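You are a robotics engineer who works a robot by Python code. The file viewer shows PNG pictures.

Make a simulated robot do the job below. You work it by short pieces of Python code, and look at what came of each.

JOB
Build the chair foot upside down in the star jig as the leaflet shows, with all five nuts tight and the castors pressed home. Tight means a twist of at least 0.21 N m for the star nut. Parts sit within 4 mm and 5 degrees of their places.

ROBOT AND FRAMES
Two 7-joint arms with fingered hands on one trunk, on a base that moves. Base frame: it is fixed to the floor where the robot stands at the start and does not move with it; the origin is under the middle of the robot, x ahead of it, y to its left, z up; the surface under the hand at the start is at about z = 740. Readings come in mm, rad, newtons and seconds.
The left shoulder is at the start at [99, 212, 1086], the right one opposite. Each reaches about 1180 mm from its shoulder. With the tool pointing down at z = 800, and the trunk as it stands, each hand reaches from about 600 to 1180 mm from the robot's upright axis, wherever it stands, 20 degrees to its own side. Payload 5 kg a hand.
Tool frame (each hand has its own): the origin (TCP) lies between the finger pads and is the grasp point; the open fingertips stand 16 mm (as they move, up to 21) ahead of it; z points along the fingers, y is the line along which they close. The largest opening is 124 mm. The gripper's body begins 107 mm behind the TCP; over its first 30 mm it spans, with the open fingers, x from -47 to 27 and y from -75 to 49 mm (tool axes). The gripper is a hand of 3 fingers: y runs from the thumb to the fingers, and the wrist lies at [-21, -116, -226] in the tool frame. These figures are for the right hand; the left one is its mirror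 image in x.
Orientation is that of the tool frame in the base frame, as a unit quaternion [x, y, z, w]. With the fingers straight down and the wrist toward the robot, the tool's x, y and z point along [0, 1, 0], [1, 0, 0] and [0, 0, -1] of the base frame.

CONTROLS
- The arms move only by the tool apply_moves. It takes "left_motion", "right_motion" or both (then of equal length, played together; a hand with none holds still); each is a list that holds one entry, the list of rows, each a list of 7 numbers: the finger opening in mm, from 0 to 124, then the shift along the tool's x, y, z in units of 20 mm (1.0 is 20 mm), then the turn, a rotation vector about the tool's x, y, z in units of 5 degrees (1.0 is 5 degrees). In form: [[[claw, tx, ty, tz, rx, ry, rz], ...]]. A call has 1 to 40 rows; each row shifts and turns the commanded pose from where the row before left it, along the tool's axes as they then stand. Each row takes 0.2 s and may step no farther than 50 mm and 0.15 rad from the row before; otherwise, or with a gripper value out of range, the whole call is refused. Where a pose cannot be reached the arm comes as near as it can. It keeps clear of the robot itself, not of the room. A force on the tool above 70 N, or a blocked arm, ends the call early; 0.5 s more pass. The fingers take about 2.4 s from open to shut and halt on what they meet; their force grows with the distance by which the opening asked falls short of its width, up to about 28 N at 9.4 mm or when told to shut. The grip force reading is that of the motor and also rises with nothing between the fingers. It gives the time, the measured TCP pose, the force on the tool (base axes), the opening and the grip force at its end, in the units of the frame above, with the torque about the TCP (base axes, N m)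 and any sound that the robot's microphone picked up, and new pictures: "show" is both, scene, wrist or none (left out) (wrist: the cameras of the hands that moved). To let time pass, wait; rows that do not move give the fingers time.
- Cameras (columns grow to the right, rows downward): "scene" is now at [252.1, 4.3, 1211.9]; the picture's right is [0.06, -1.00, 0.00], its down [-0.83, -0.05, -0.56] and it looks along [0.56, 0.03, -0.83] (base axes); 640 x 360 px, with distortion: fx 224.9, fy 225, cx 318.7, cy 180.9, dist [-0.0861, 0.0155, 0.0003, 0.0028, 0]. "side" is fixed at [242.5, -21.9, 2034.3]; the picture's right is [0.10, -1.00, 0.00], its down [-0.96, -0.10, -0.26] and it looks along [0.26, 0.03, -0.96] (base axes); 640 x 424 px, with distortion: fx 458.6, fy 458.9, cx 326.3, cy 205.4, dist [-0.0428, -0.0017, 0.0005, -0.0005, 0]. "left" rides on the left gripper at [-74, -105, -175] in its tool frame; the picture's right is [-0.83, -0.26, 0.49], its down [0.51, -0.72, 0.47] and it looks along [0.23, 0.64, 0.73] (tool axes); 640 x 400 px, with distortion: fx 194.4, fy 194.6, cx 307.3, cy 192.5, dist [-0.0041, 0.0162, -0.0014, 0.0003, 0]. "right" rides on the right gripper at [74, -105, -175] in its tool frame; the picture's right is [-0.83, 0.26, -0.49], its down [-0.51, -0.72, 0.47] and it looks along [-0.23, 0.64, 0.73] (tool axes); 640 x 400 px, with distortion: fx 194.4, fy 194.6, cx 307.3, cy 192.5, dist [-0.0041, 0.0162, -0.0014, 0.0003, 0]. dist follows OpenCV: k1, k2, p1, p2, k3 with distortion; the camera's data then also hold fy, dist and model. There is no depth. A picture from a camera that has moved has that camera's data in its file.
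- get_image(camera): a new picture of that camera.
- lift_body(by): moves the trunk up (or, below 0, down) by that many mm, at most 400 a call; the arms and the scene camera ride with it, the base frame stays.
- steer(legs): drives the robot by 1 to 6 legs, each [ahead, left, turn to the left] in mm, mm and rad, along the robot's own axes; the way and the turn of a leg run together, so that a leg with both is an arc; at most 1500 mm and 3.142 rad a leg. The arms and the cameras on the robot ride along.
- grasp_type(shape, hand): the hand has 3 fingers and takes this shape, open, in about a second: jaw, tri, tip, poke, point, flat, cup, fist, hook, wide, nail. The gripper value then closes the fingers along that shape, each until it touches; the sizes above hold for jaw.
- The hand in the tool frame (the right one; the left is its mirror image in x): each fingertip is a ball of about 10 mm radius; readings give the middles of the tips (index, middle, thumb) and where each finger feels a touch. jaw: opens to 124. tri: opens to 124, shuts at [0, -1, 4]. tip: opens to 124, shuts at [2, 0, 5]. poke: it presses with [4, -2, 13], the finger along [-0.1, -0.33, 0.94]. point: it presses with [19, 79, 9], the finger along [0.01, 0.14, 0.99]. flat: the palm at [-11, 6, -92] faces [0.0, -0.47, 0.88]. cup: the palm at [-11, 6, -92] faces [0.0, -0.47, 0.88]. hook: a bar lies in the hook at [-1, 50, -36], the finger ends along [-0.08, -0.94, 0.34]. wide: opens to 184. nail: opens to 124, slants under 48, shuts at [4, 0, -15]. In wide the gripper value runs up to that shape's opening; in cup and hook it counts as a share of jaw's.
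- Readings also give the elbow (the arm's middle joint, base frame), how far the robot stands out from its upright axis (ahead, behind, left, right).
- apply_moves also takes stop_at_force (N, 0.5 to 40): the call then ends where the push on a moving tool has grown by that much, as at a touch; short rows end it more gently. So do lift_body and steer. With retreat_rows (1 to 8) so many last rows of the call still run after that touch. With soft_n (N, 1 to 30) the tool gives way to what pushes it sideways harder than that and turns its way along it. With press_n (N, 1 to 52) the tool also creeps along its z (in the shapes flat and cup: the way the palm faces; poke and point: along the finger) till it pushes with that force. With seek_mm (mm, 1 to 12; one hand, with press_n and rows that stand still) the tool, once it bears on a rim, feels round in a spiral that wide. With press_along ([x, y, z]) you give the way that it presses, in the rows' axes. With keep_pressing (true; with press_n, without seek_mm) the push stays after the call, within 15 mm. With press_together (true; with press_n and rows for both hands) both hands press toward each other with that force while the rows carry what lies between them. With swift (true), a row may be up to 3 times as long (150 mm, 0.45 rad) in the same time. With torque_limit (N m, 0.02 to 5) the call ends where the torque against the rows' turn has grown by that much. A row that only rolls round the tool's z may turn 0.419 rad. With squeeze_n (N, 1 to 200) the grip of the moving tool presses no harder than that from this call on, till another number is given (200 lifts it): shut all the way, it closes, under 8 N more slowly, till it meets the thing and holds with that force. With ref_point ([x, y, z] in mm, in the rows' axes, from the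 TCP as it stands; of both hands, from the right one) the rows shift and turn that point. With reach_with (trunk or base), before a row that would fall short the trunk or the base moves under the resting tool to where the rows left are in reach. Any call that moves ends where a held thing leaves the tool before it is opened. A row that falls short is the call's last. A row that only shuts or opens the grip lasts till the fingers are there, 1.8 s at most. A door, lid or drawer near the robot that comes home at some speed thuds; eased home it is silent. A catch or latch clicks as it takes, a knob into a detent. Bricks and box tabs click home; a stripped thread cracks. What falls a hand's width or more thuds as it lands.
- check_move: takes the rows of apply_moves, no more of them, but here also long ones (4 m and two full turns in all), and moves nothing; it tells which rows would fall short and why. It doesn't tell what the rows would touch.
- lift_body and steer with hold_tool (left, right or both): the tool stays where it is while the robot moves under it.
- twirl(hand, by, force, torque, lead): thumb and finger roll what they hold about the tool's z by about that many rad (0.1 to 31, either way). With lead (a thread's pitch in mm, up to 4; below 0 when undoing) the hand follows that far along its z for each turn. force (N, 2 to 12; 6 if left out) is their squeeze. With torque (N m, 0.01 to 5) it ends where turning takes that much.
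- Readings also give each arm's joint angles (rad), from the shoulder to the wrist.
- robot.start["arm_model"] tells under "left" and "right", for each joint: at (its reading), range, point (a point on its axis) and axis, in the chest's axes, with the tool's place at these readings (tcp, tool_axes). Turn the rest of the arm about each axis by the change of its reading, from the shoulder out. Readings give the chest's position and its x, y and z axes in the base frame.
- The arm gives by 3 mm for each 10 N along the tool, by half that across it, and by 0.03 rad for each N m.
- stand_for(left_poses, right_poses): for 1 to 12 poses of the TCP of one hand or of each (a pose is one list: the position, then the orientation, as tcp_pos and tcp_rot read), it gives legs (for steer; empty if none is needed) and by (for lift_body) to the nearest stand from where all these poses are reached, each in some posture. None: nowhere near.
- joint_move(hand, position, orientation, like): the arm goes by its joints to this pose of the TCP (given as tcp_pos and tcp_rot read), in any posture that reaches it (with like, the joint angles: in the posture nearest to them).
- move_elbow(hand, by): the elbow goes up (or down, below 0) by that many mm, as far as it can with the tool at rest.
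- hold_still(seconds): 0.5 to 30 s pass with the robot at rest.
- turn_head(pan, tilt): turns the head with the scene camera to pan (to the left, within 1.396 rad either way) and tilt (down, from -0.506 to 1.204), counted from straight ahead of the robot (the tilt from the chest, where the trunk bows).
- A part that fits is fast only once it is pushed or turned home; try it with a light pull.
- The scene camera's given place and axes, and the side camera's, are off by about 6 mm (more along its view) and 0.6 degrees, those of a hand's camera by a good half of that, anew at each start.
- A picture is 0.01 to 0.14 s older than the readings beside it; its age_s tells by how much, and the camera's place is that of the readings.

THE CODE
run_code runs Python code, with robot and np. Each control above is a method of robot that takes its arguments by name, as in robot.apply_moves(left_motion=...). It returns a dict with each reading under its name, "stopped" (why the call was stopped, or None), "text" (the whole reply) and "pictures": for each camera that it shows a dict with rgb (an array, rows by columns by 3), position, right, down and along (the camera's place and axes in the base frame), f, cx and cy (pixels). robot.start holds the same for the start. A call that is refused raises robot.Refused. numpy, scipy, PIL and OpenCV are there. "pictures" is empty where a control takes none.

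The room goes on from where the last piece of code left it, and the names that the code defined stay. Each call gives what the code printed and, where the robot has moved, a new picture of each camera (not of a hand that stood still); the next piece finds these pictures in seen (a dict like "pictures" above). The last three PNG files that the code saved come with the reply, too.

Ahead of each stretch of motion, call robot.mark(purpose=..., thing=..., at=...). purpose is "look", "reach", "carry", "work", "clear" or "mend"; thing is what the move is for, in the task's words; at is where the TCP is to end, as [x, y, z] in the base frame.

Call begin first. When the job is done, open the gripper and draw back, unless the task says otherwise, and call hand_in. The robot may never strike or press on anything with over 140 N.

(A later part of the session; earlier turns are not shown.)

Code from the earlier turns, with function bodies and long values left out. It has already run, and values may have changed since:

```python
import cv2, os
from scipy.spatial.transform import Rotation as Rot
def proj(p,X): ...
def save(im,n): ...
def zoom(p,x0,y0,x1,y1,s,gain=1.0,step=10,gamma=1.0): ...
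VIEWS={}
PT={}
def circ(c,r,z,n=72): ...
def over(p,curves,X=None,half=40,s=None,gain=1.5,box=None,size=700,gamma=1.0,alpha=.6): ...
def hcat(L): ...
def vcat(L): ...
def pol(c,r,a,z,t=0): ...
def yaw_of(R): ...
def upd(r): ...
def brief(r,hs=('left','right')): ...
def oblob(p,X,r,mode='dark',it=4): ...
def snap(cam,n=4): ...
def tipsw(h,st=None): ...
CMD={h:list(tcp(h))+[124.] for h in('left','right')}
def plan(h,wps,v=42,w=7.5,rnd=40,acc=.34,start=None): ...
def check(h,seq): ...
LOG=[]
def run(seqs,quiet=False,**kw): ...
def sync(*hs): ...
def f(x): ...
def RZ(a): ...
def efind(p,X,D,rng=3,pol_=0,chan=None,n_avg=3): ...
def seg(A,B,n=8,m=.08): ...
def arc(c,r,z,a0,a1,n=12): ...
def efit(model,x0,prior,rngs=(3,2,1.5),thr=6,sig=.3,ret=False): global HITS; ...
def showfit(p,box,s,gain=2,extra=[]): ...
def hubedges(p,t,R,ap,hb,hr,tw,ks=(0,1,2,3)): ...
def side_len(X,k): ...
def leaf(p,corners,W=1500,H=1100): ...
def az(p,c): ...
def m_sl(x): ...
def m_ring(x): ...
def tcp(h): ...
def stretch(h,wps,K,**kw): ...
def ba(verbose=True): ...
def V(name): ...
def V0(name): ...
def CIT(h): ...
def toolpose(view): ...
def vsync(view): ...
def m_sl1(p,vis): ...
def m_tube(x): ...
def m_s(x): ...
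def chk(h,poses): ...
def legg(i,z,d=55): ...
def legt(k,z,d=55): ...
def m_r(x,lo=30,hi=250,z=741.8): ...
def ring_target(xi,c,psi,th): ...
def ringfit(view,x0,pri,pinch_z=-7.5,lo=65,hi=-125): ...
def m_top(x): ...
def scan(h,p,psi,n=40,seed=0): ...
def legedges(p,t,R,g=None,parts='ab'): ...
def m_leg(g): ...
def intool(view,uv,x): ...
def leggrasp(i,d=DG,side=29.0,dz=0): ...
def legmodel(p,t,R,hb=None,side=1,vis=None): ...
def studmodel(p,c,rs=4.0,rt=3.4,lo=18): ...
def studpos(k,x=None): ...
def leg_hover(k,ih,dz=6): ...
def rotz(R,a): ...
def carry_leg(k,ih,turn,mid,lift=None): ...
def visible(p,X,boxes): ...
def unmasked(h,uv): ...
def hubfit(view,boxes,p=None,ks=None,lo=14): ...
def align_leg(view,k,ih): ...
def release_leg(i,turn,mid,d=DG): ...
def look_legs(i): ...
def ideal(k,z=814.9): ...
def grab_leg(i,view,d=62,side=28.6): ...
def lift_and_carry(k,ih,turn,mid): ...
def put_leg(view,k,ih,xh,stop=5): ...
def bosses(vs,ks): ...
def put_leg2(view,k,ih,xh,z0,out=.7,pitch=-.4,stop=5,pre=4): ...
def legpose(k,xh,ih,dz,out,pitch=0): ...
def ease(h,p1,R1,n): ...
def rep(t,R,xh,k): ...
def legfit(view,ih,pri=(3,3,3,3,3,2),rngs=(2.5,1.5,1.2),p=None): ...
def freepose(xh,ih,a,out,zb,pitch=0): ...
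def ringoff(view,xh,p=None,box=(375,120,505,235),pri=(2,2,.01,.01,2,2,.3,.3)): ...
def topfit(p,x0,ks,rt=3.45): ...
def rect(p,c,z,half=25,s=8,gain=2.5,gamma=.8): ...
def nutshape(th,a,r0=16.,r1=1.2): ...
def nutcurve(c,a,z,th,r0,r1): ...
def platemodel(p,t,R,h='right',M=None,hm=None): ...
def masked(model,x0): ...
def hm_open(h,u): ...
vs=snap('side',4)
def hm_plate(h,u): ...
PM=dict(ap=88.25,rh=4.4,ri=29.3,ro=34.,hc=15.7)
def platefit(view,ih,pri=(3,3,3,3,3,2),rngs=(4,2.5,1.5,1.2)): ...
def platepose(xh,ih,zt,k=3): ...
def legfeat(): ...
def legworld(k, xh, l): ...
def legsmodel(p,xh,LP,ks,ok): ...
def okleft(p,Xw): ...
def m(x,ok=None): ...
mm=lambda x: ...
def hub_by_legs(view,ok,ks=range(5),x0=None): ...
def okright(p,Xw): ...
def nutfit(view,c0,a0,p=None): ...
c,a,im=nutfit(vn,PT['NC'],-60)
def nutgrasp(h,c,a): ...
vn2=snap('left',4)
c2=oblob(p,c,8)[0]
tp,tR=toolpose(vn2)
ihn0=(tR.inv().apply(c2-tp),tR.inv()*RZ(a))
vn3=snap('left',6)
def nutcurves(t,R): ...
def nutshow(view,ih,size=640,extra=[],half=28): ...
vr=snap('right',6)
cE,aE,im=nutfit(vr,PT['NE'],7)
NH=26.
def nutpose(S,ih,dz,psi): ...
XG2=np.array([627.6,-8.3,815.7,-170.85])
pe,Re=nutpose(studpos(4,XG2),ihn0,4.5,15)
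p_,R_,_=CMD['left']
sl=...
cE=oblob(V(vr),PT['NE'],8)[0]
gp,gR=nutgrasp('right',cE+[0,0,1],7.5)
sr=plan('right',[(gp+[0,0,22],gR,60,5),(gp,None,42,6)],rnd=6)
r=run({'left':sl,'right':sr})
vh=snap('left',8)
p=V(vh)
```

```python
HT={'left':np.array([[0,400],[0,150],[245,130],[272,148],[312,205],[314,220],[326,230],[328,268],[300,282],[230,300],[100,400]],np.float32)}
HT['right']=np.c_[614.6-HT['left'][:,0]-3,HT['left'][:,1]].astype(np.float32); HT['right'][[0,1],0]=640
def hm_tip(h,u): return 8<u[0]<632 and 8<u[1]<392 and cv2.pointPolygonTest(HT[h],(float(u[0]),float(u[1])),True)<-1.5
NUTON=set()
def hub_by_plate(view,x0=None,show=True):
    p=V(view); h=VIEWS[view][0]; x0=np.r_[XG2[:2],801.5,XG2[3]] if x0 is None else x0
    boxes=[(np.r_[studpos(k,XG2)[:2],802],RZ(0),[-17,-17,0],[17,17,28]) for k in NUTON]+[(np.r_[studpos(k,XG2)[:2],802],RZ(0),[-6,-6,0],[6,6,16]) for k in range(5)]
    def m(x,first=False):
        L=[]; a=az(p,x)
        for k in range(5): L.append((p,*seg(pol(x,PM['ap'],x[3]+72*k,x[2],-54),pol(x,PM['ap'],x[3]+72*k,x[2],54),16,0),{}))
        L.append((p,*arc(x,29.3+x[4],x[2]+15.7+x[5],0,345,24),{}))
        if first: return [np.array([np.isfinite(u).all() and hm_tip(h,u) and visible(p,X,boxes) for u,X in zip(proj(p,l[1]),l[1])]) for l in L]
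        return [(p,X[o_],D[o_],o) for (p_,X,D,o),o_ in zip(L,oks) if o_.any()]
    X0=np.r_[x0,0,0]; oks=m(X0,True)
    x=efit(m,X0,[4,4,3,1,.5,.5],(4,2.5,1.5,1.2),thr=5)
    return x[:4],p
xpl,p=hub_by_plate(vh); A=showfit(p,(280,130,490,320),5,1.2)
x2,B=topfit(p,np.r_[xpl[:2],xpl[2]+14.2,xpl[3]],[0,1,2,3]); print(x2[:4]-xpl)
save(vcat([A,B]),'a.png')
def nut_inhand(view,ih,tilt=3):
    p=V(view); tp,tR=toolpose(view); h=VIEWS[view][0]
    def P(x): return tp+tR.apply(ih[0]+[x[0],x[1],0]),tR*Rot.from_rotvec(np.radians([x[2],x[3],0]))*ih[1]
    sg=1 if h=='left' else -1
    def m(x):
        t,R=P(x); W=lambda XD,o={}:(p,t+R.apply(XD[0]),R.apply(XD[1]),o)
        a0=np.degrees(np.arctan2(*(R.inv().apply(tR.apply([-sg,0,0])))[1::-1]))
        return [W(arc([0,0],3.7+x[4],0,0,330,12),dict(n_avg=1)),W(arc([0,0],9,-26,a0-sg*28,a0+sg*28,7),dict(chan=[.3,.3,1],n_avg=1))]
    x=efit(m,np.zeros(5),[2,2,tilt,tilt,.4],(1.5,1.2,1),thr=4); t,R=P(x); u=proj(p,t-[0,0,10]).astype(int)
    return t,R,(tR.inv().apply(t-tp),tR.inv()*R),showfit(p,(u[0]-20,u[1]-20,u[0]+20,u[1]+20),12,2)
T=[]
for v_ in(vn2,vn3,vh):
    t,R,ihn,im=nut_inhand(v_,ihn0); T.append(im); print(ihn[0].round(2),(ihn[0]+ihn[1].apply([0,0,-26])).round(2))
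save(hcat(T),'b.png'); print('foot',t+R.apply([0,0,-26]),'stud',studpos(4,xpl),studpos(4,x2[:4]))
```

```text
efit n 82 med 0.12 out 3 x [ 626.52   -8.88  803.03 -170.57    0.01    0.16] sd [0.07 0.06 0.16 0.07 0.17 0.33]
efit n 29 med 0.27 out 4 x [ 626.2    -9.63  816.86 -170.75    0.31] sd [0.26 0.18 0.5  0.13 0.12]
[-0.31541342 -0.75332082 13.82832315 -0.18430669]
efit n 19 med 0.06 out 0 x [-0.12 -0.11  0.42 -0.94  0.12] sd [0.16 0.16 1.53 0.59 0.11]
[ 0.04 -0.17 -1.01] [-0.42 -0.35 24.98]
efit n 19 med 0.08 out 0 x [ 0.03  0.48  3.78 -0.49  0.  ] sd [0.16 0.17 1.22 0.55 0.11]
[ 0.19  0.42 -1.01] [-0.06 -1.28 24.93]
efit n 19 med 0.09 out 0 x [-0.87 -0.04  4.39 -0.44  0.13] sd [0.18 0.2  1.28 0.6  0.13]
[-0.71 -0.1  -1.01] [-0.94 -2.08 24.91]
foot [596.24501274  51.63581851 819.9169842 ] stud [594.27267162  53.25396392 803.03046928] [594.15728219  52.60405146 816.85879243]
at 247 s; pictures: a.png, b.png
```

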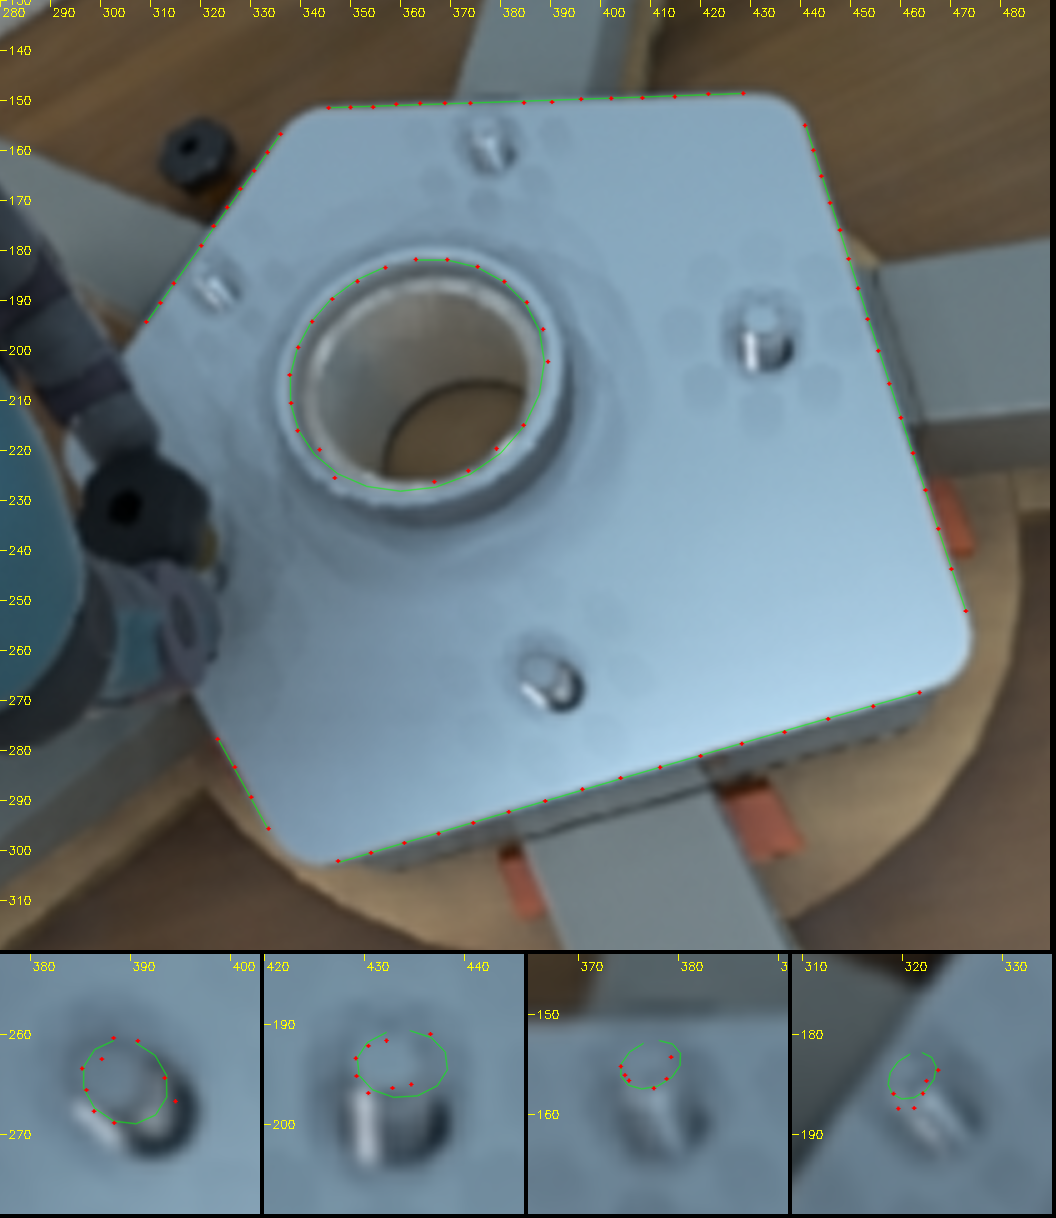

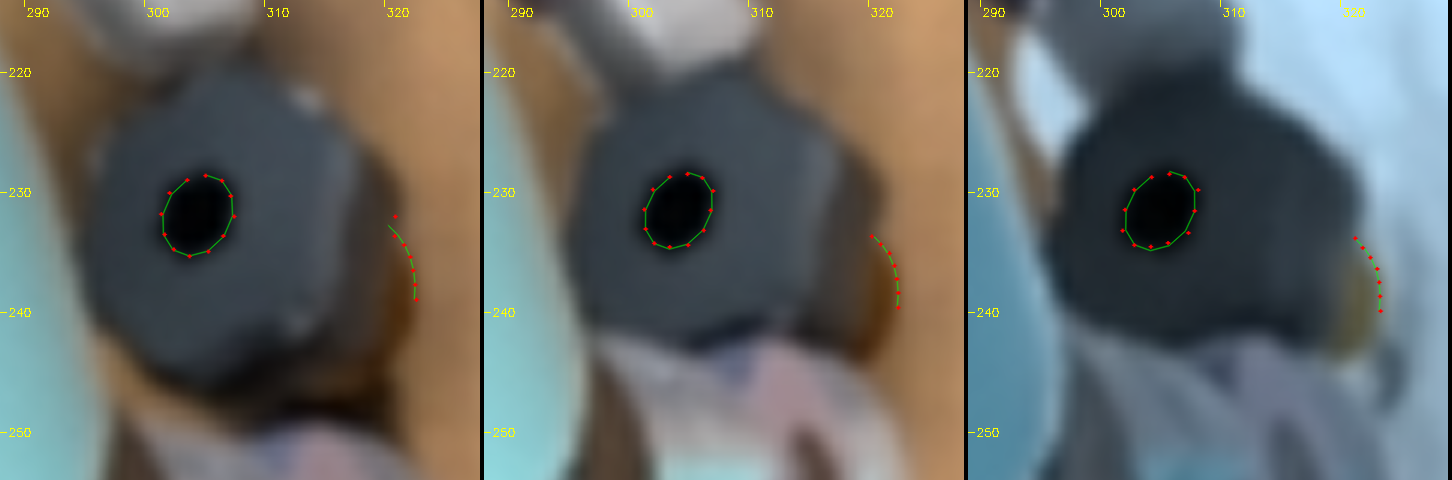

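```python
ihn=(np.array([-.8,-.4,-1.]),ihn0[1]); S=np.array([594.25,53.0,817.]); vsync(vh)
P=lambda dz:nutpose(S,ihn,dz,15)
s=ease('left',*P(2.6),3)+[(*P(z),0) for z in [1.8,1,.2,-.6,-1.4,-2.2,-3,-3.8,-4.6,-5.4,-6.2,-7,-8]]
robot.mark(purpose='carry',thing='star nut',at=P(-2)[0].tolist())
r=run({'left':s},stop_at_force=2.5)
vh2=snap('left',6); xpl2,p=hub_by_plate(vh2); t,R,ih_,im=nut_inhand(vh2,ihn,tilt=2)
print('top',t,'foot',t+R.apply([0,0,-26]),'stud',studpos(4,xpl2)+[0,0,14])
save(hcat([im,zoom(p,280,200,350,270,8,1.8)]),'a.png')
```

```text
vsync [0.4 0.2 0.9] [-0.12  0.15 -0.11]
t 249.7 stopped stopped in row 9 (left hand): the force on the tool changed by as much as was asked; the commanded pose now lies on the row's line, as far along as the tool got
left [595.2  53.5 840.9] yaw 15.28 tilt [ 0.25 -0.05] F [0.7, -0.2, 0.5] T [-0.02, -0.05, 0.02] gap 29.1 gf 10.1
   q [1.306, 0.654, -1.361, 2.161, 0.36, -1.723, 1.6] elb [379.8, 477.4, 1038.3] tips [[-2.2, 23.6, 5.8], [12.7, -2.3, -70.4], [-0.1, -23.9, 2.8]]
   err [ 0.77 -0.38  6.9 ] [-0.11 -0.3   0.27]
    ['left_touch: [[-0.8, 16.0, 5.8], -, [-0.3, -15.9, 2.2]]', "left joints allow a turn about the tool's z of: [4.712, -1.222]", "stopped in row 9 (left hand): the force on the tool changed by as much as was asked; the commanded pose now lies on the row's line, as far along as the tool got"]
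efit n 81 med 0.11 out 2 x [ 626.39   -7.7   803.02 -170.4     0.03    0.17] sd [0.08 0.06 0.16 0.07 0.19 0.34]
efit n 17 med 0.13 out 0 x [0.58 0.94 1.55 0.48 0.21] sd [0.17 0.17 1.77 0.61 0.12]
top [594.79886672  54.85139214 842.86879224] foot [594.22394342  54.89293918 816.8751827 ] stud [593.96296704  54.33350633 817.01846209]
at 250 s; pictures: scene, left, side, a.png
```

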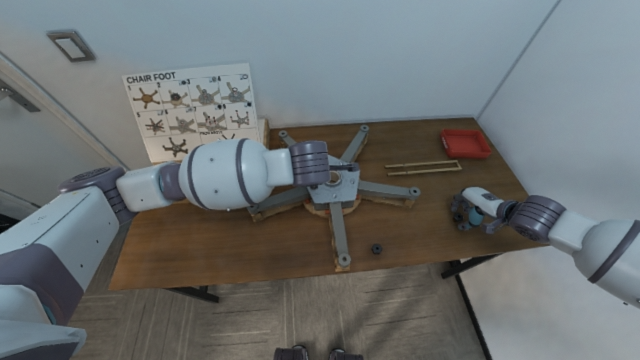

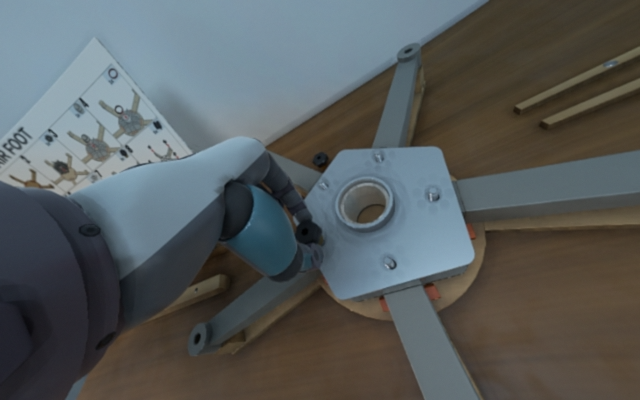

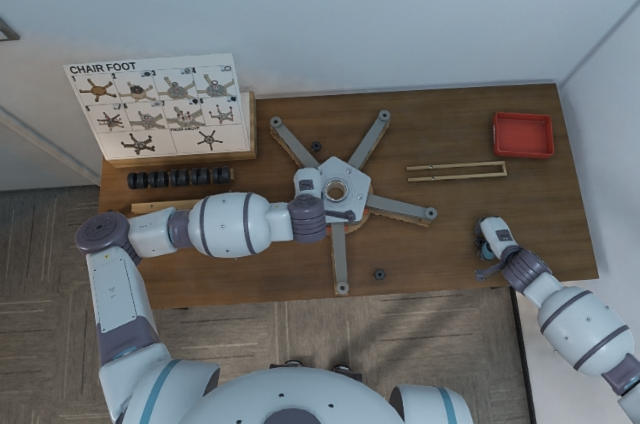

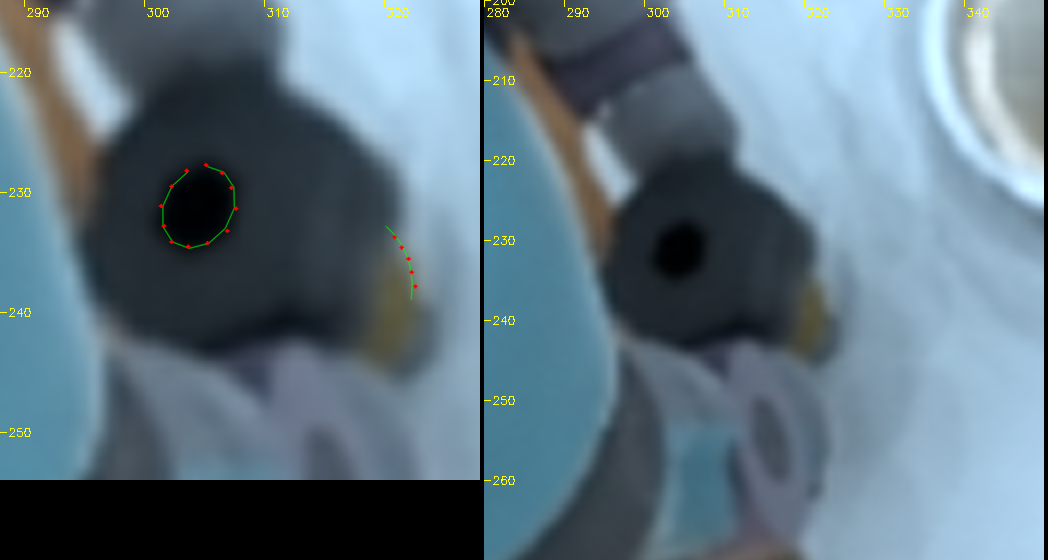

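```python
def wrist(h,degs,gap=0,**kw):
    rows=[[gap,0,0,0,0,0,d/5.] for d in degs]
    r=robot.apply_moves(**{h+'_motion':[rows]},**kw); upd(r); LOG.append(r['text']); brief(r,[h]); g=CMD[h][2]; sync(h); CMD[h][2]=gap
    known=('t:','left_','right_','trunk','robot x','stands','chest','head'); print('   ',[l for l in r['text'].split('\n') if not l.startswith(known) or 'touch' in l])
    return r
def nutstate(h,k,ih,n=6):
    v=snap(h,n); xp_,p=hub_by_plate(v); t,R,ih_,im=nut_inhand(v,ih,tilt=2)
    print('top rel. stud tip',(t-studpos(k,xp_)-[0,0,14]).round(2),'tilt',np.degrees(R.apply([0,0,1])[:2]).round(1),'ih',ih_[0].round(2))
    save(hcat([im,zoom(p,260,180,370,290,6,1.8)]),'a.png'); return v,xp_,t
robot.mark(purpose='work',thing='star nut',at=tcp('left')[0].tolist())
r=wrist('left',[0,0,3,6,8,8,8,8,8,7,4],press_n=3,ref_point=[-.6,.2,0],torque_limit=.15)
v,xp_,t=nutstate('left',4,ihn)
```

```text
t 252.3 stopped None
left [594.3  54.2 833.5] yaw -44.97 tilt [0.21 0.09] F [2.3, 0.9, 1.9] T [0.01, -0.02, 0.0] gap 29.2 gf 10.5
   q [1.438, 0.866, -1.466, 2.101, 0.775, -0.916, 0.583] elb [350.8, 551.1, 1112.9] tips [[-2.2, 23.6, 5.8], [12.7, -2.3, -70.4], [-1.4, -23.0, 3.2]]
    ['left_touch: [[0.9, 15.6, 4.5], -, [-1.3, -14.8, 3.2]]', "left joints allow a turn about the tool's z of: [3.665, -2.269]"]
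efit n 59 med 0.11 out 1 x [ 626.27   -7.45  803.18 -170.5    -0.28    0.11] sd [0.14 0.2  0.28 0.14 0.19 0.25]
efit n 19 med 0.10 out 0 x [ 2.03  1.55  2.35 -0.51  0.11] sd [0.16 0.18 1.25 0.55 0.12]
top rel. stud tip [ 1.85  0.05 17.66] tilt [ 1.9 -1.5] ih [ 1.23  1.15 -1.  ]
at 252 s; pictures: scene, left, side, a.png
```

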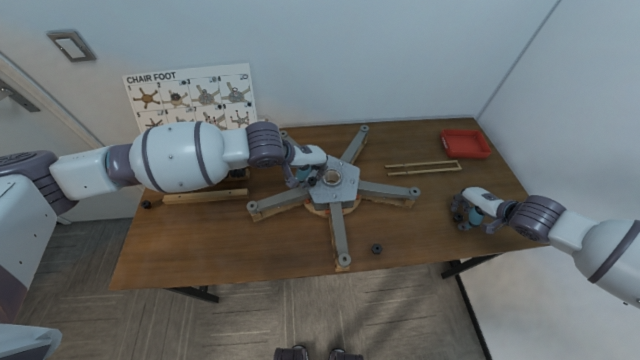

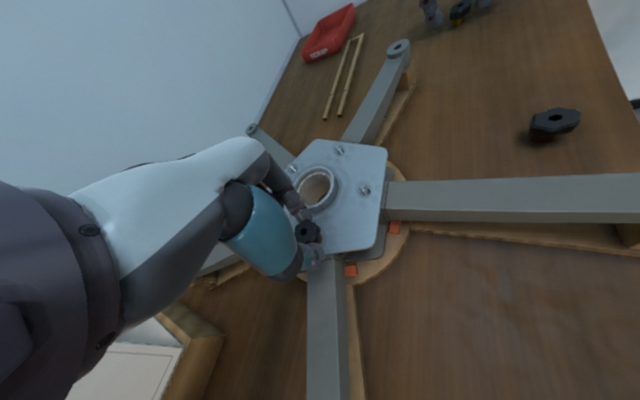

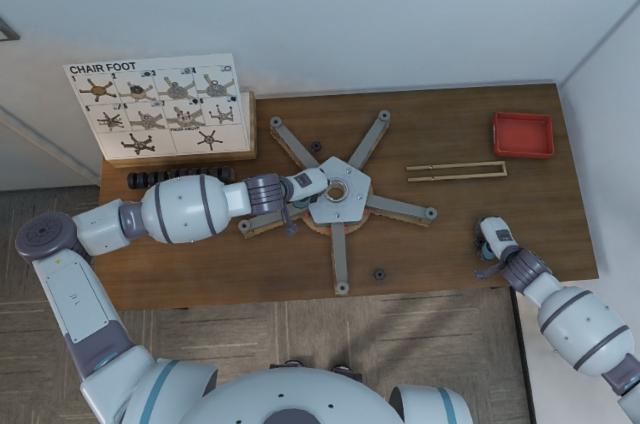

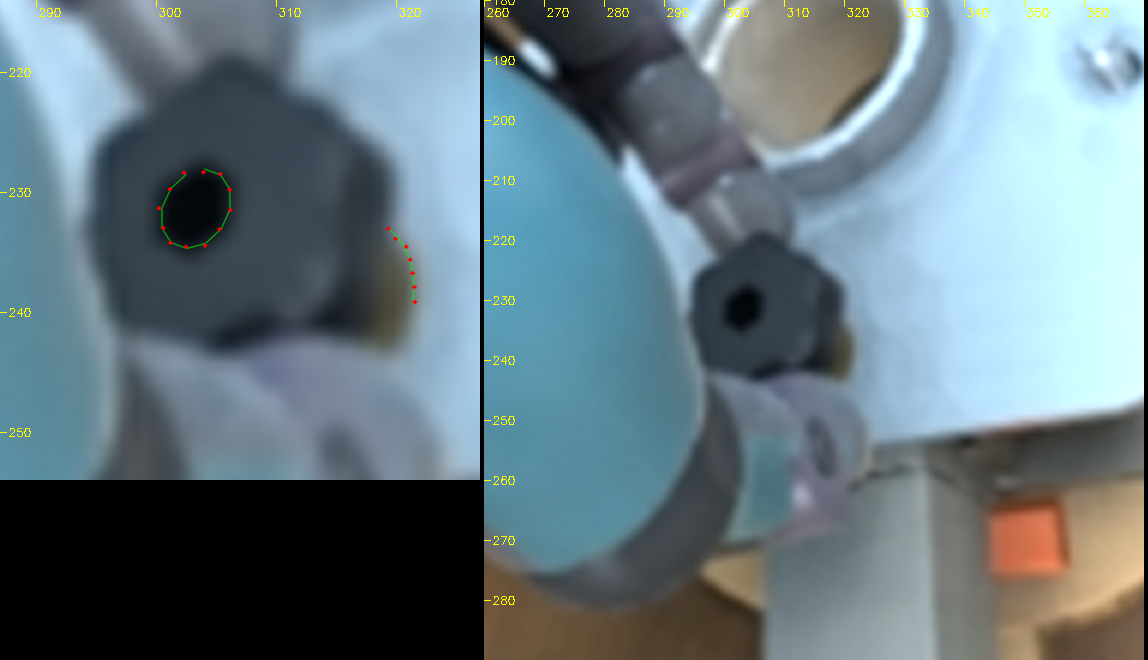

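```python
r=wrist('left',[4,8,8,8,8,8,8,8,8,8,8,8,6,3],press_n=2,ref_point=[.3,.5,0],torque_limit=.15)
v,xp_,t=nutstate('left',4,ihn)
```

```text
t 255.5 stopped None
left [593.8  52.9 831.6] yaw -145.95 tilt [ 0.26 -0.01] F [0.2, -1.0, 2.7] T [-0.01, 0.01, 0.02] gap 25.5 gf 10.2
   q [1.593, 0.606, -1.508, 1.616, 1.897, -1.428, -1.618] elb [443.6, 457.1, 1127.1] tips [[-2.0, 21.0, 4.3], [12.7, -2.3, -70.4], [-1.3, -21.9, 3.3]]
    ['left_touch: [[-1.4, 13.8, 5.1], -, [-1.3, -14.5, 2.8]]', "left joints allow a turn about the tool's z of: [1.92, -4.014]"]
efit n 44 med 0.12 out 0 x [ 626.11   -9.73  803.17 -170.72    0.      0.  ] sd [0.11 0.17 0.27 0.1  0.5  0.5 ]
efit n 19 med 0.09 out 0 x [ 2.71  1.38  1.23 -0.6   0.22] sd [0.16 0.17 1.24 0.63 0.12]
top rel. stud tip [ 0.43 -1.06 16.29] tilt [-0.9 -1.3] ih [ 1.91  0.98 -1.  ]
at 255 s; pictures: scene, left, side, a.png
```

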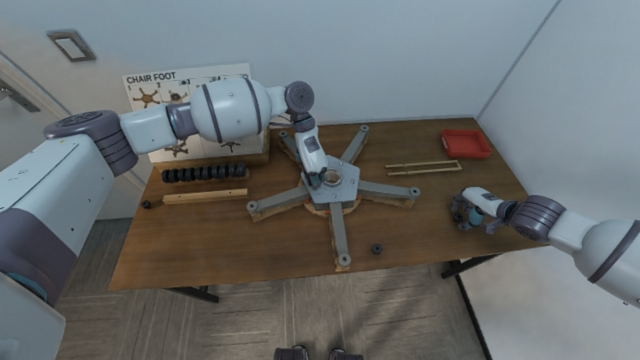

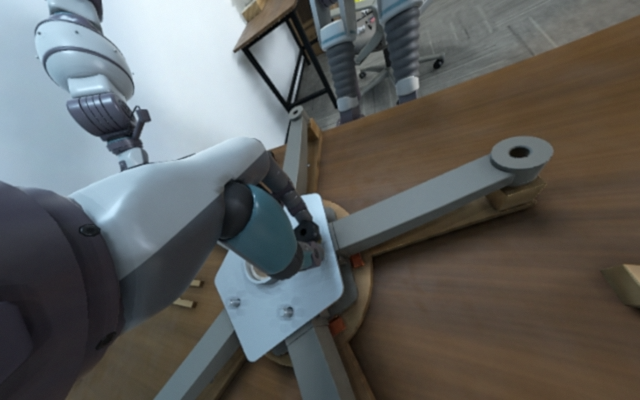

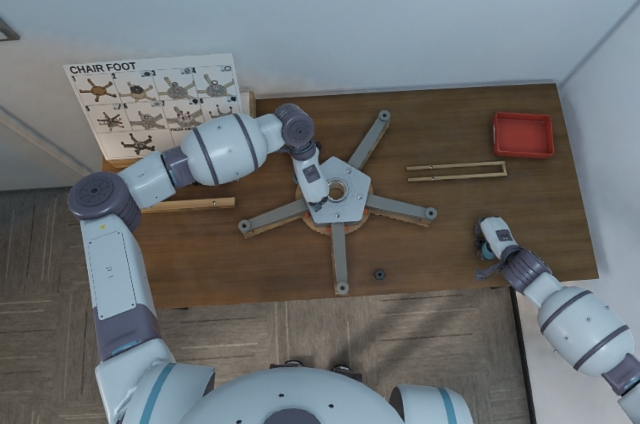

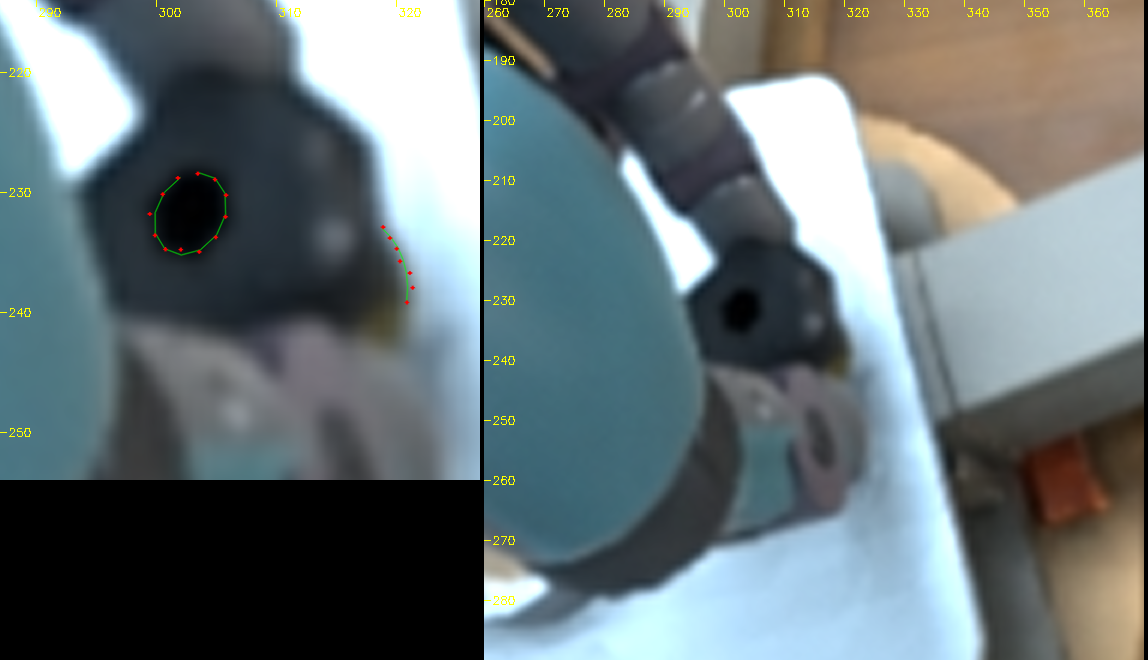

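```python
def tw(h,by,**kw):
    r=robot.twirl(hand=h,by=by,**kw); upd(r); LOG.append(r['text']); brief(r,[h]); sync(h)
    known=('t:','left_','right_','trunk','robot x','stands','chest','head','left joints','right joints'); print('   ',[l for l in r['text'].split('\n') if not l.startswith(known) or 'touch' in l])
    return r
r=tw('left',12.6,lead=1.25,torque=.15,force=6)
v,xp_,t=nutstate('left',4,(np.array([1.,.5,-2]),ihn[1]))
```

```text
t 295.4 stopped None
left [595.7  53.4 829.4] yaw -145.79 tilt [0.26 0.25] F [0.8, 0.5, -0.1] T [0.01, 0.03, -0.03] gap 34.4 gf 0.1
   q [1.592, 0.604, -1.51, 1.613, 1.894, -1.428, -1.616] elb [444.3, 453.9, 1129.7] tips [[-2.5, 26.1, 5.6], [13.1, -3.6, -62.7], [-0.1, -26.5, 2.9]]
    ['fingers rolled: 12.584', 'strokes: 20']
efit n 44 med 0.13 out 0 x [ 626.36   -8.36  802.   -170.56    0.      0.  ] sd [0.11 0.17 0.26 0.1  0.5  0.5 ]
efit n 18 med 0.17 out 0 x [ 0.2  -0.32  2.11 -0.42  0.15] sd [0.2  0.17 1.72 0.72 0.13]
top rel. stud tip [ 0.96  0.37 14.43] tilt [-1.8 -1.8] ih [ 1.2   0.18 -2.  ]
at 295 s; pictures: scene, left, side, a.png
```

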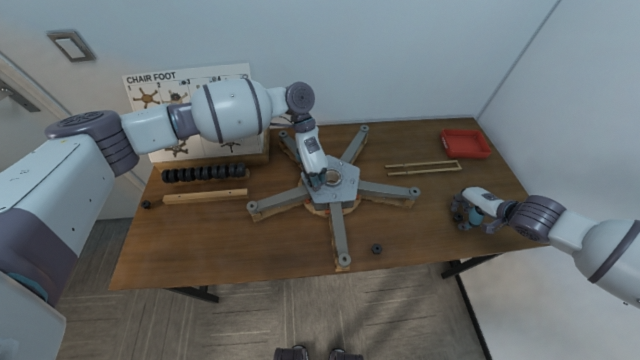

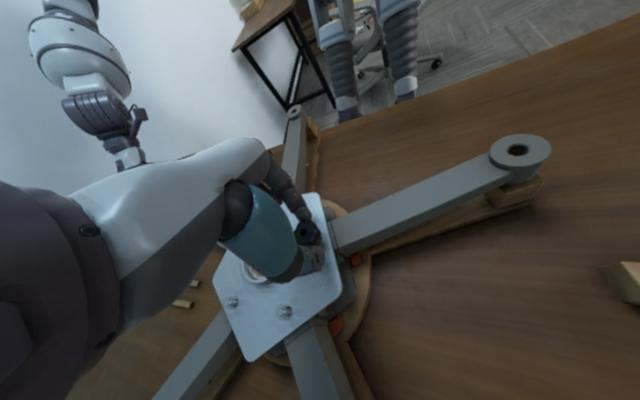

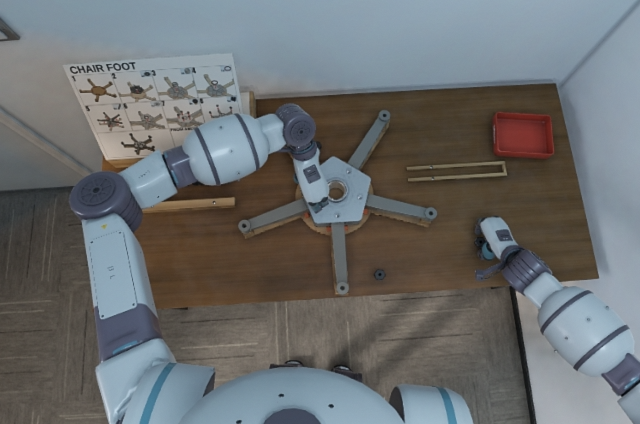

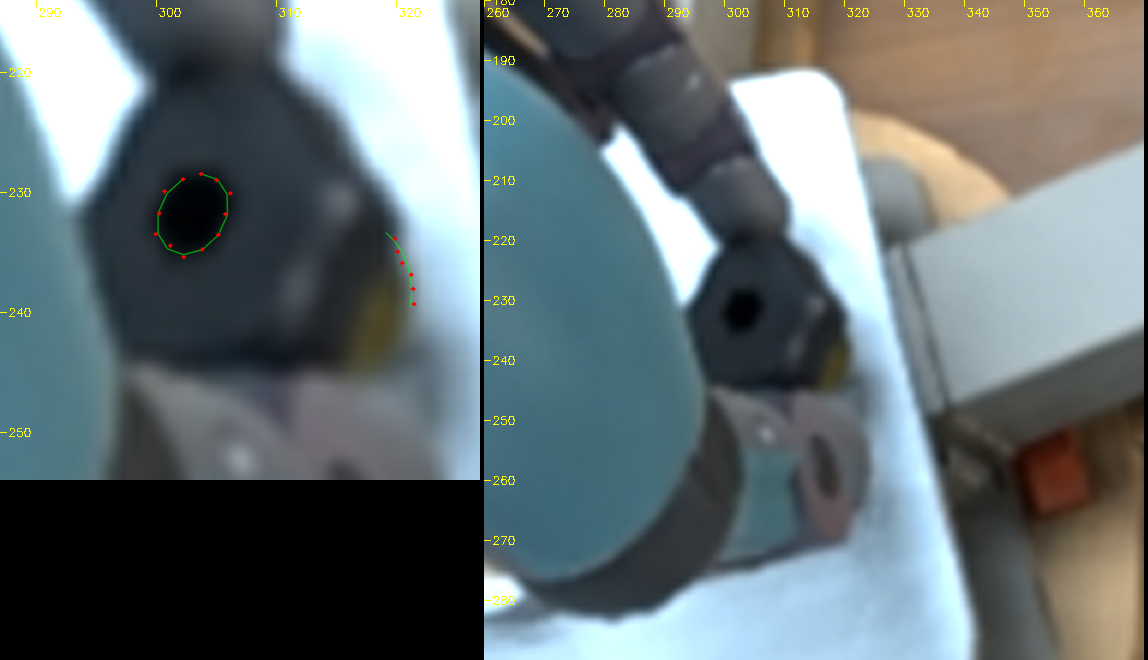

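```python
import time; t0=time.time()
r=tw('left',25,lead=1.25,torque=.3,force=6); print(time.time()-t0)
v,xp_,t=nutstate('left',4,(np.array([1.,.5,-2]),ihn[1]))
```

```text
t 395.0 stopped the grip shut on nothing
left [585.9  39.4 833.7] yaw 131.46 tilt [ 2.04 -1.19] F [0.1, -3.2, -0.3] T [-0.08, -0.05, 0.09] gap 32.3 gf 9.1
   q [1.792, 0.36, -1.81, 1.66, 1.644, -1.831, -2.639] elb [508.4, 349.9, 1193.1] tips [[-1.8, 22.3, 4.1], [12.2, -2.9, -70.9], [-1.1, -26.6, 3.3]]
    ['left_touch: [[-7.9, 18.3, 4.4], -, [-4.2, -30.0, 16.2]]', 'fingers rolled: 15.237', 'strokes: 22', 'stopped: the grip shut on nothing']
247.40033388137817
efit n 64 med 0.06 out 1 x [ 626.85   -5.53  803.31 -170.63    0.31   -0.62] sd [0.06 0.06 0.13 0.07 0.08 0.3 ]
efit n 7 med 0.15 out 1 x [-1.25 -2.49  2.18  0.24  0.08] sd [0.76 0.7  2.4  1.85 0.4 ]
top rel. stud tip [ -6.26 -17.44  19.92] tilt [-3.4  2.9] ih [-0.25 -1.99 -2.  ]
at 395 s; pictures: scene, left, side, a.png
```

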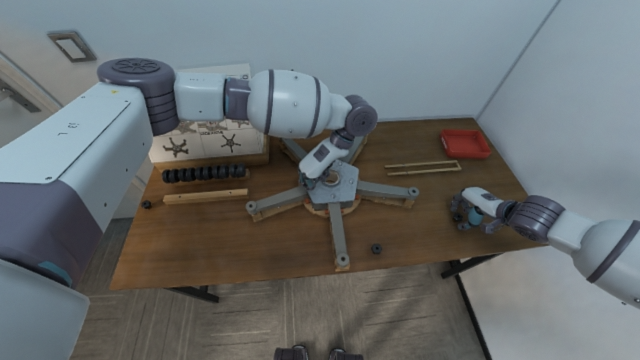

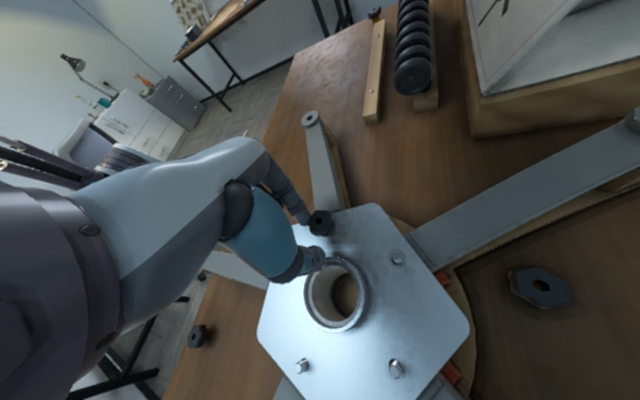

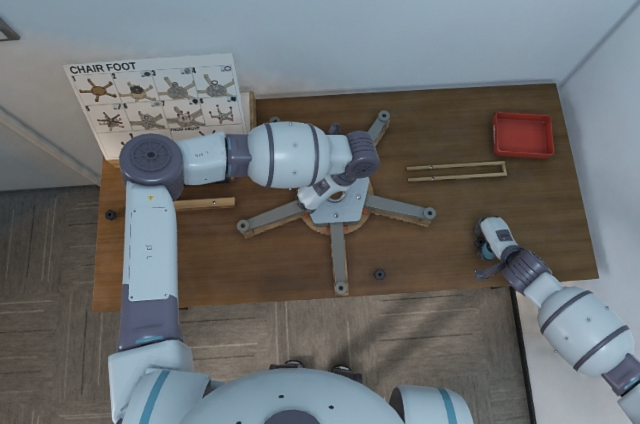

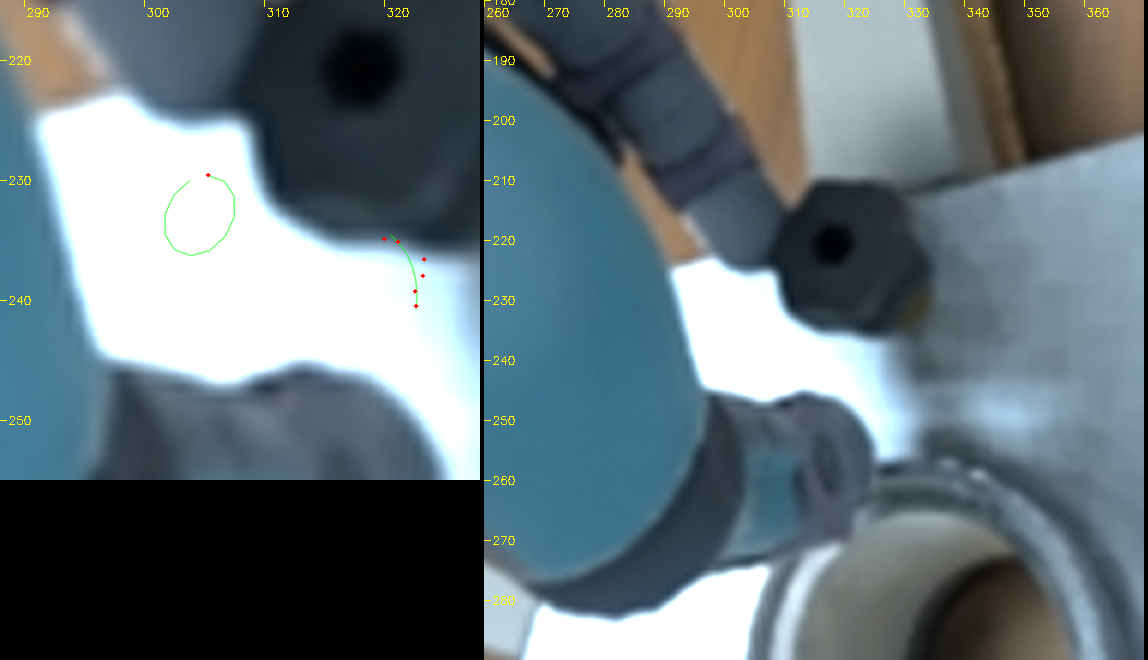

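```python
print(LOG[-1])
vs2=snap('side',8); bosses(vs2,[0,1,2,3,4]); bosses(vs,[0,1,2,3,4]); vm=v
c=proj(V(vs2),np.array([627,-8,790.])).astype(int)
A=zoom(V(vs),c[0]-110,c[1]-100,c[0]+110,c[1]+110,3.2,1.3); B=zoom(V(vs2),c[0]-110,c[1]-100,c[0]+110,c[1]+110,3.2,1.3)
D=np.dstack([A.mean(2),B.mean(2),B.mean(2)]).astype(np.uint8); save(hcat([B,D]),'a.png')
save(zoom(V(vm),230,90,520,400,4.2,1.3),'b.png')
```

```text
t: 395.0
left_tcp_pos: [585.9, 39.4, 833.7]
left_tcp_rot: [-0.354, 0.935, -0.016, 0.013]
left_wrist_force: [0.1, -3.2, -0.3]
left_mean force: [0.02, -1.67, 0.01]
left_torque: [-0.08, -0.05, 0.09]
left_finger_gap: 32.3
left_grip_force: 9.1
left_shape: tip
left_fingertips: [[-1.8, 22.3, 4.1], [12.2, -2.9, -70.9], [-1.1, -26.6, 3.3]]
left_touch: [[-7.9, 18.3, 4.4], -, [-4.2, -30.0, 16.2]]
left_joint angles: [1.792, 0.36, -1.81, 1.66, 1.644, -1.831, -2.639]
left_elbow: [508.4, 349.9, 1193.1]
right_tcp_pos: [531.8, -431.7, 762.8]
right_tcp_rot: [0.661, 0.75, 0.002, 0.001]
right_wrist_force: [0.0, 0.3, -0.5]
right_mean force: [0.0, -0.02, -0.08]
right_torque: [0.02, -0.02, 0.0]
right_finger_gap: 41.4
right_grip_force: 0.0
right_shape: tip
right_fingertips: [[1.1, 31.4, 4.8], [-13.5, -3.4, -57.7], [0.2, -31.7, 4.9]]
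right_joint angles: [0.325, 1.4, -0.522, 2.073, 0.572, -0.637, 0.862]
right_elbow: [80.3, -678.7, 1183.0]
trunk travel left (down, up): [-474.0, 90.0]
robot x, y, heading: [-2.8, -2.3, 0.001]
stands out: [732.0, 260.0, 428.0, 767.0]
chest position: [41.8, -1.0, 1292.4]
chest axes: [[0.9205, 0.0, -0.3908], [0.0001, 1.0, 0.0001], [0.3908, -0.0002, 0.9205]]
head pan, tilt: [0.058, 0.976]
fingers rolled: 15.237
strokes: 22
stopped: the grip shut on nothing
boss 0 off [-0.7  3.1] 11.1
boss 1 off [0.9 0.2] 10.7
boss 2 off [ 1.5 -0.6] 10.4
boss 3 off [4.5 2.1] 7.6
boss 4 off [-1.6  1.8] 11.2
boss 0 off [-0.1 -0.9] 11.2
boss 1 off [ 0.8 -2.8] 10.5
boss 2 off [ 2.5 -2. ] 9.7
boss 3 off [ 1.9 -0.1] 10.2
boss 4 off [-1.5 -1.9] 10.6
at 397 s; pictures: a.png, b.png
```

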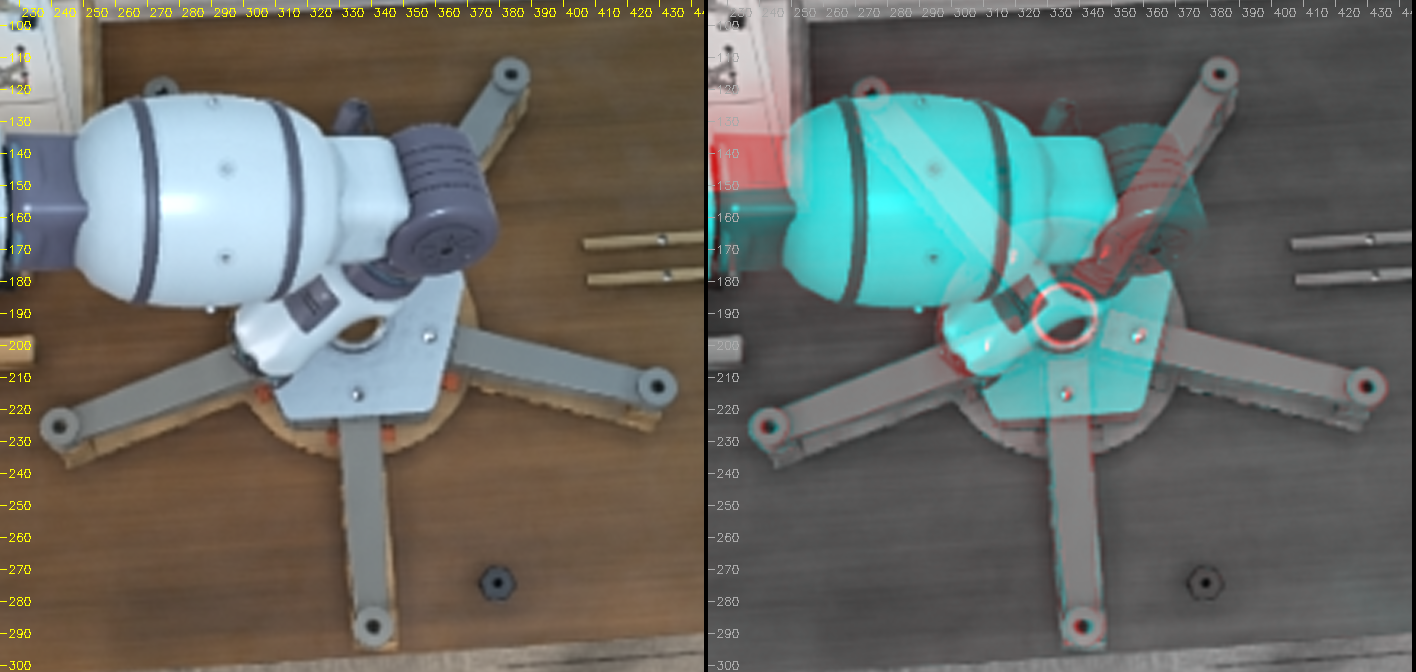

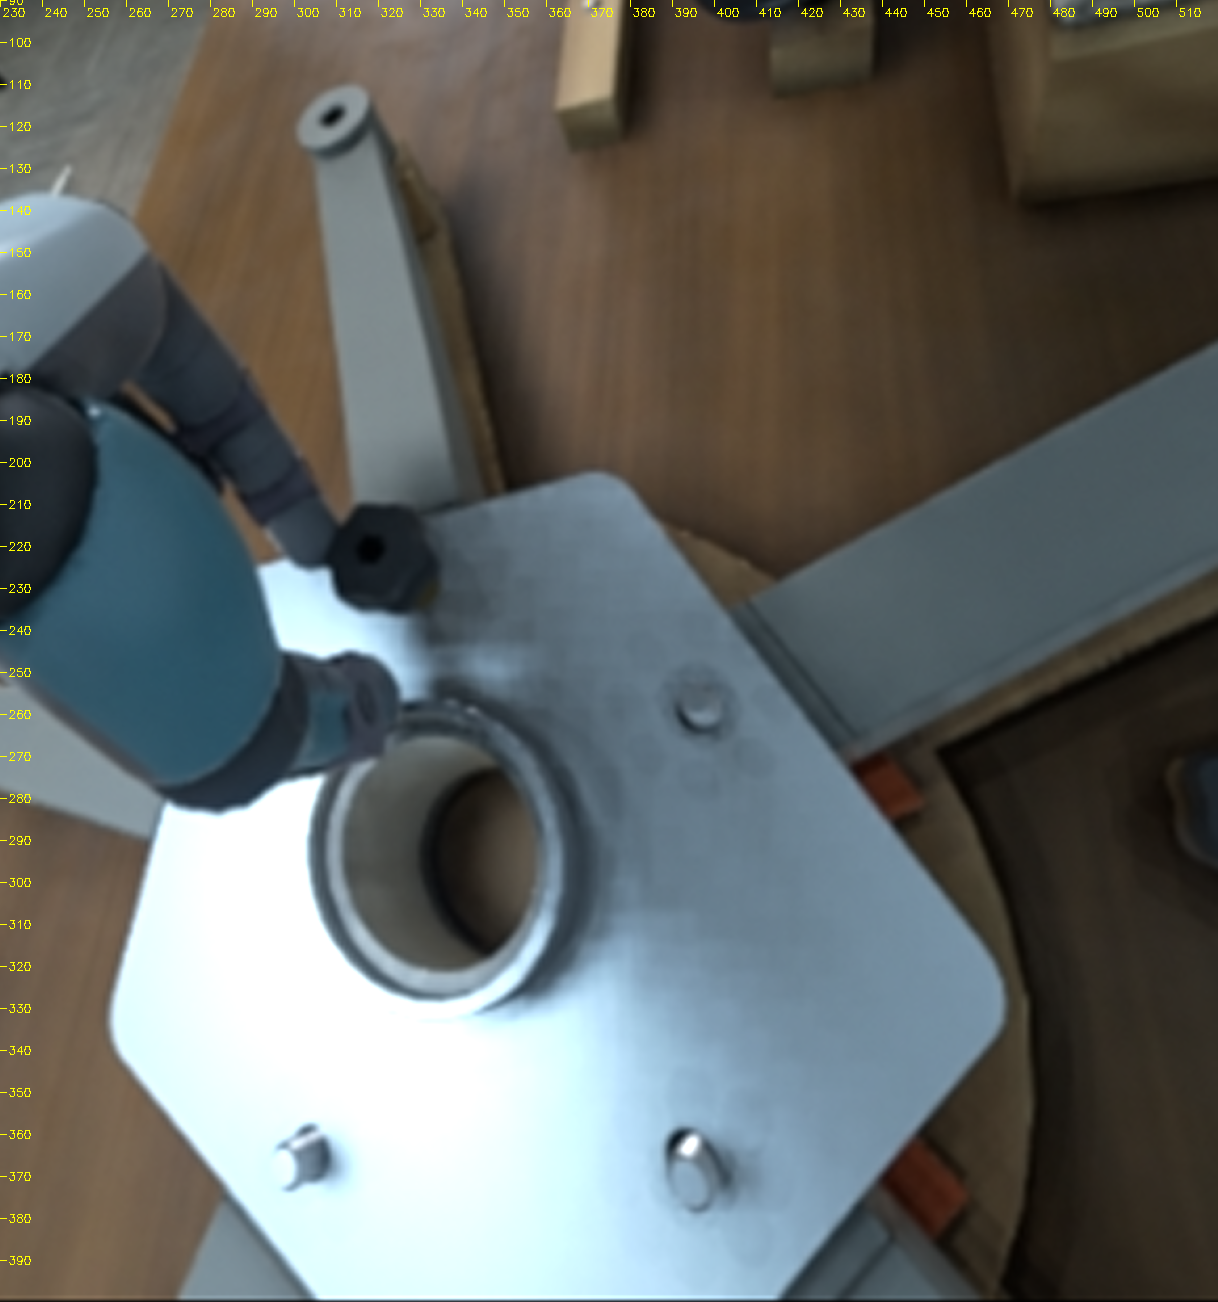

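```python
def nut_on(view,k,xpl,a0=0,zt=None,show=True):
    """height of the nut's top over the plate, by the ray to its hole and the stud's axis"""
    p=V(view); S=studpos(k,xpl); c=oblob(p,S+[0,0,27 if zt is None else zt],8)[0]; o=p['position']; d=c-o
    s_=np.dot(S[:2]-o[:2],d[:2])/np.dot(d[:2],d[:2]); X=o+s_*d
    print('nut',k,'top over plate %.2f'%(X[2]-xpl[2]),'miss %.2f'%np.linalg.norm(X[:2]-S[:2]),'slope %.2f'%(np.linalg.norm(d[:2])/abs(d[2])))
    return np.r_[S[:2],X[2]]
NUTON={4}
xpl,p=hub_by_plate(vm); X=nut_on(vm,4,xpl)
x2,B=topfit(p,np.r_[xpl[:2],xpl[2]+14,xpl[3]],[1,2,3]); print(x2[:4]-xpl)
im=rect(p,X,X[2],25,10,2.0).copy()
for r_ in(4,13,15.5): cv2.circle(im,(250,250),int(r_*10),(0,255,0),1)
th=np.linspace(0,2*np.pi,73)
save(vcat([hcat([im,over(p,[circ(X,9,xpl[2]),circ(X,3.8,X[2])],X=X-[0,0,10],half=24,size=500,gain=2)]),B]),'a.png')
tp,tR=toolpose(vm); print(tR.inv().apply(X-tp), tipsw('left'))
```

```text
efit n 62 med 0.05 out 1 x [ 626.85   -5.53  803.31 -170.62    0.31   -0.61] sd [0.06 0.06 0.14 0.07 0.08 0.3 ]
nut 4 top over plate 26.92 miss 0.86 slope 0.65
efit n 22 med 0.16 out 1 x [ 626.96   -5.92  816.14 -170.11   -0.19] sd [0.12 0.15 0.45 0.09 0.07]
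[ 0.10740264 -0.3940432  12.82435221  0.51647626]
[-16.36917538   7.24725845   4.87191407] [[572.64098059  57.20671323 828.75435865]
 [576.15371883  30.61565073 904.49481062]
 [604.43973375  20.14095279 831.45781957]]
at 397 s; pictures: a.png
```

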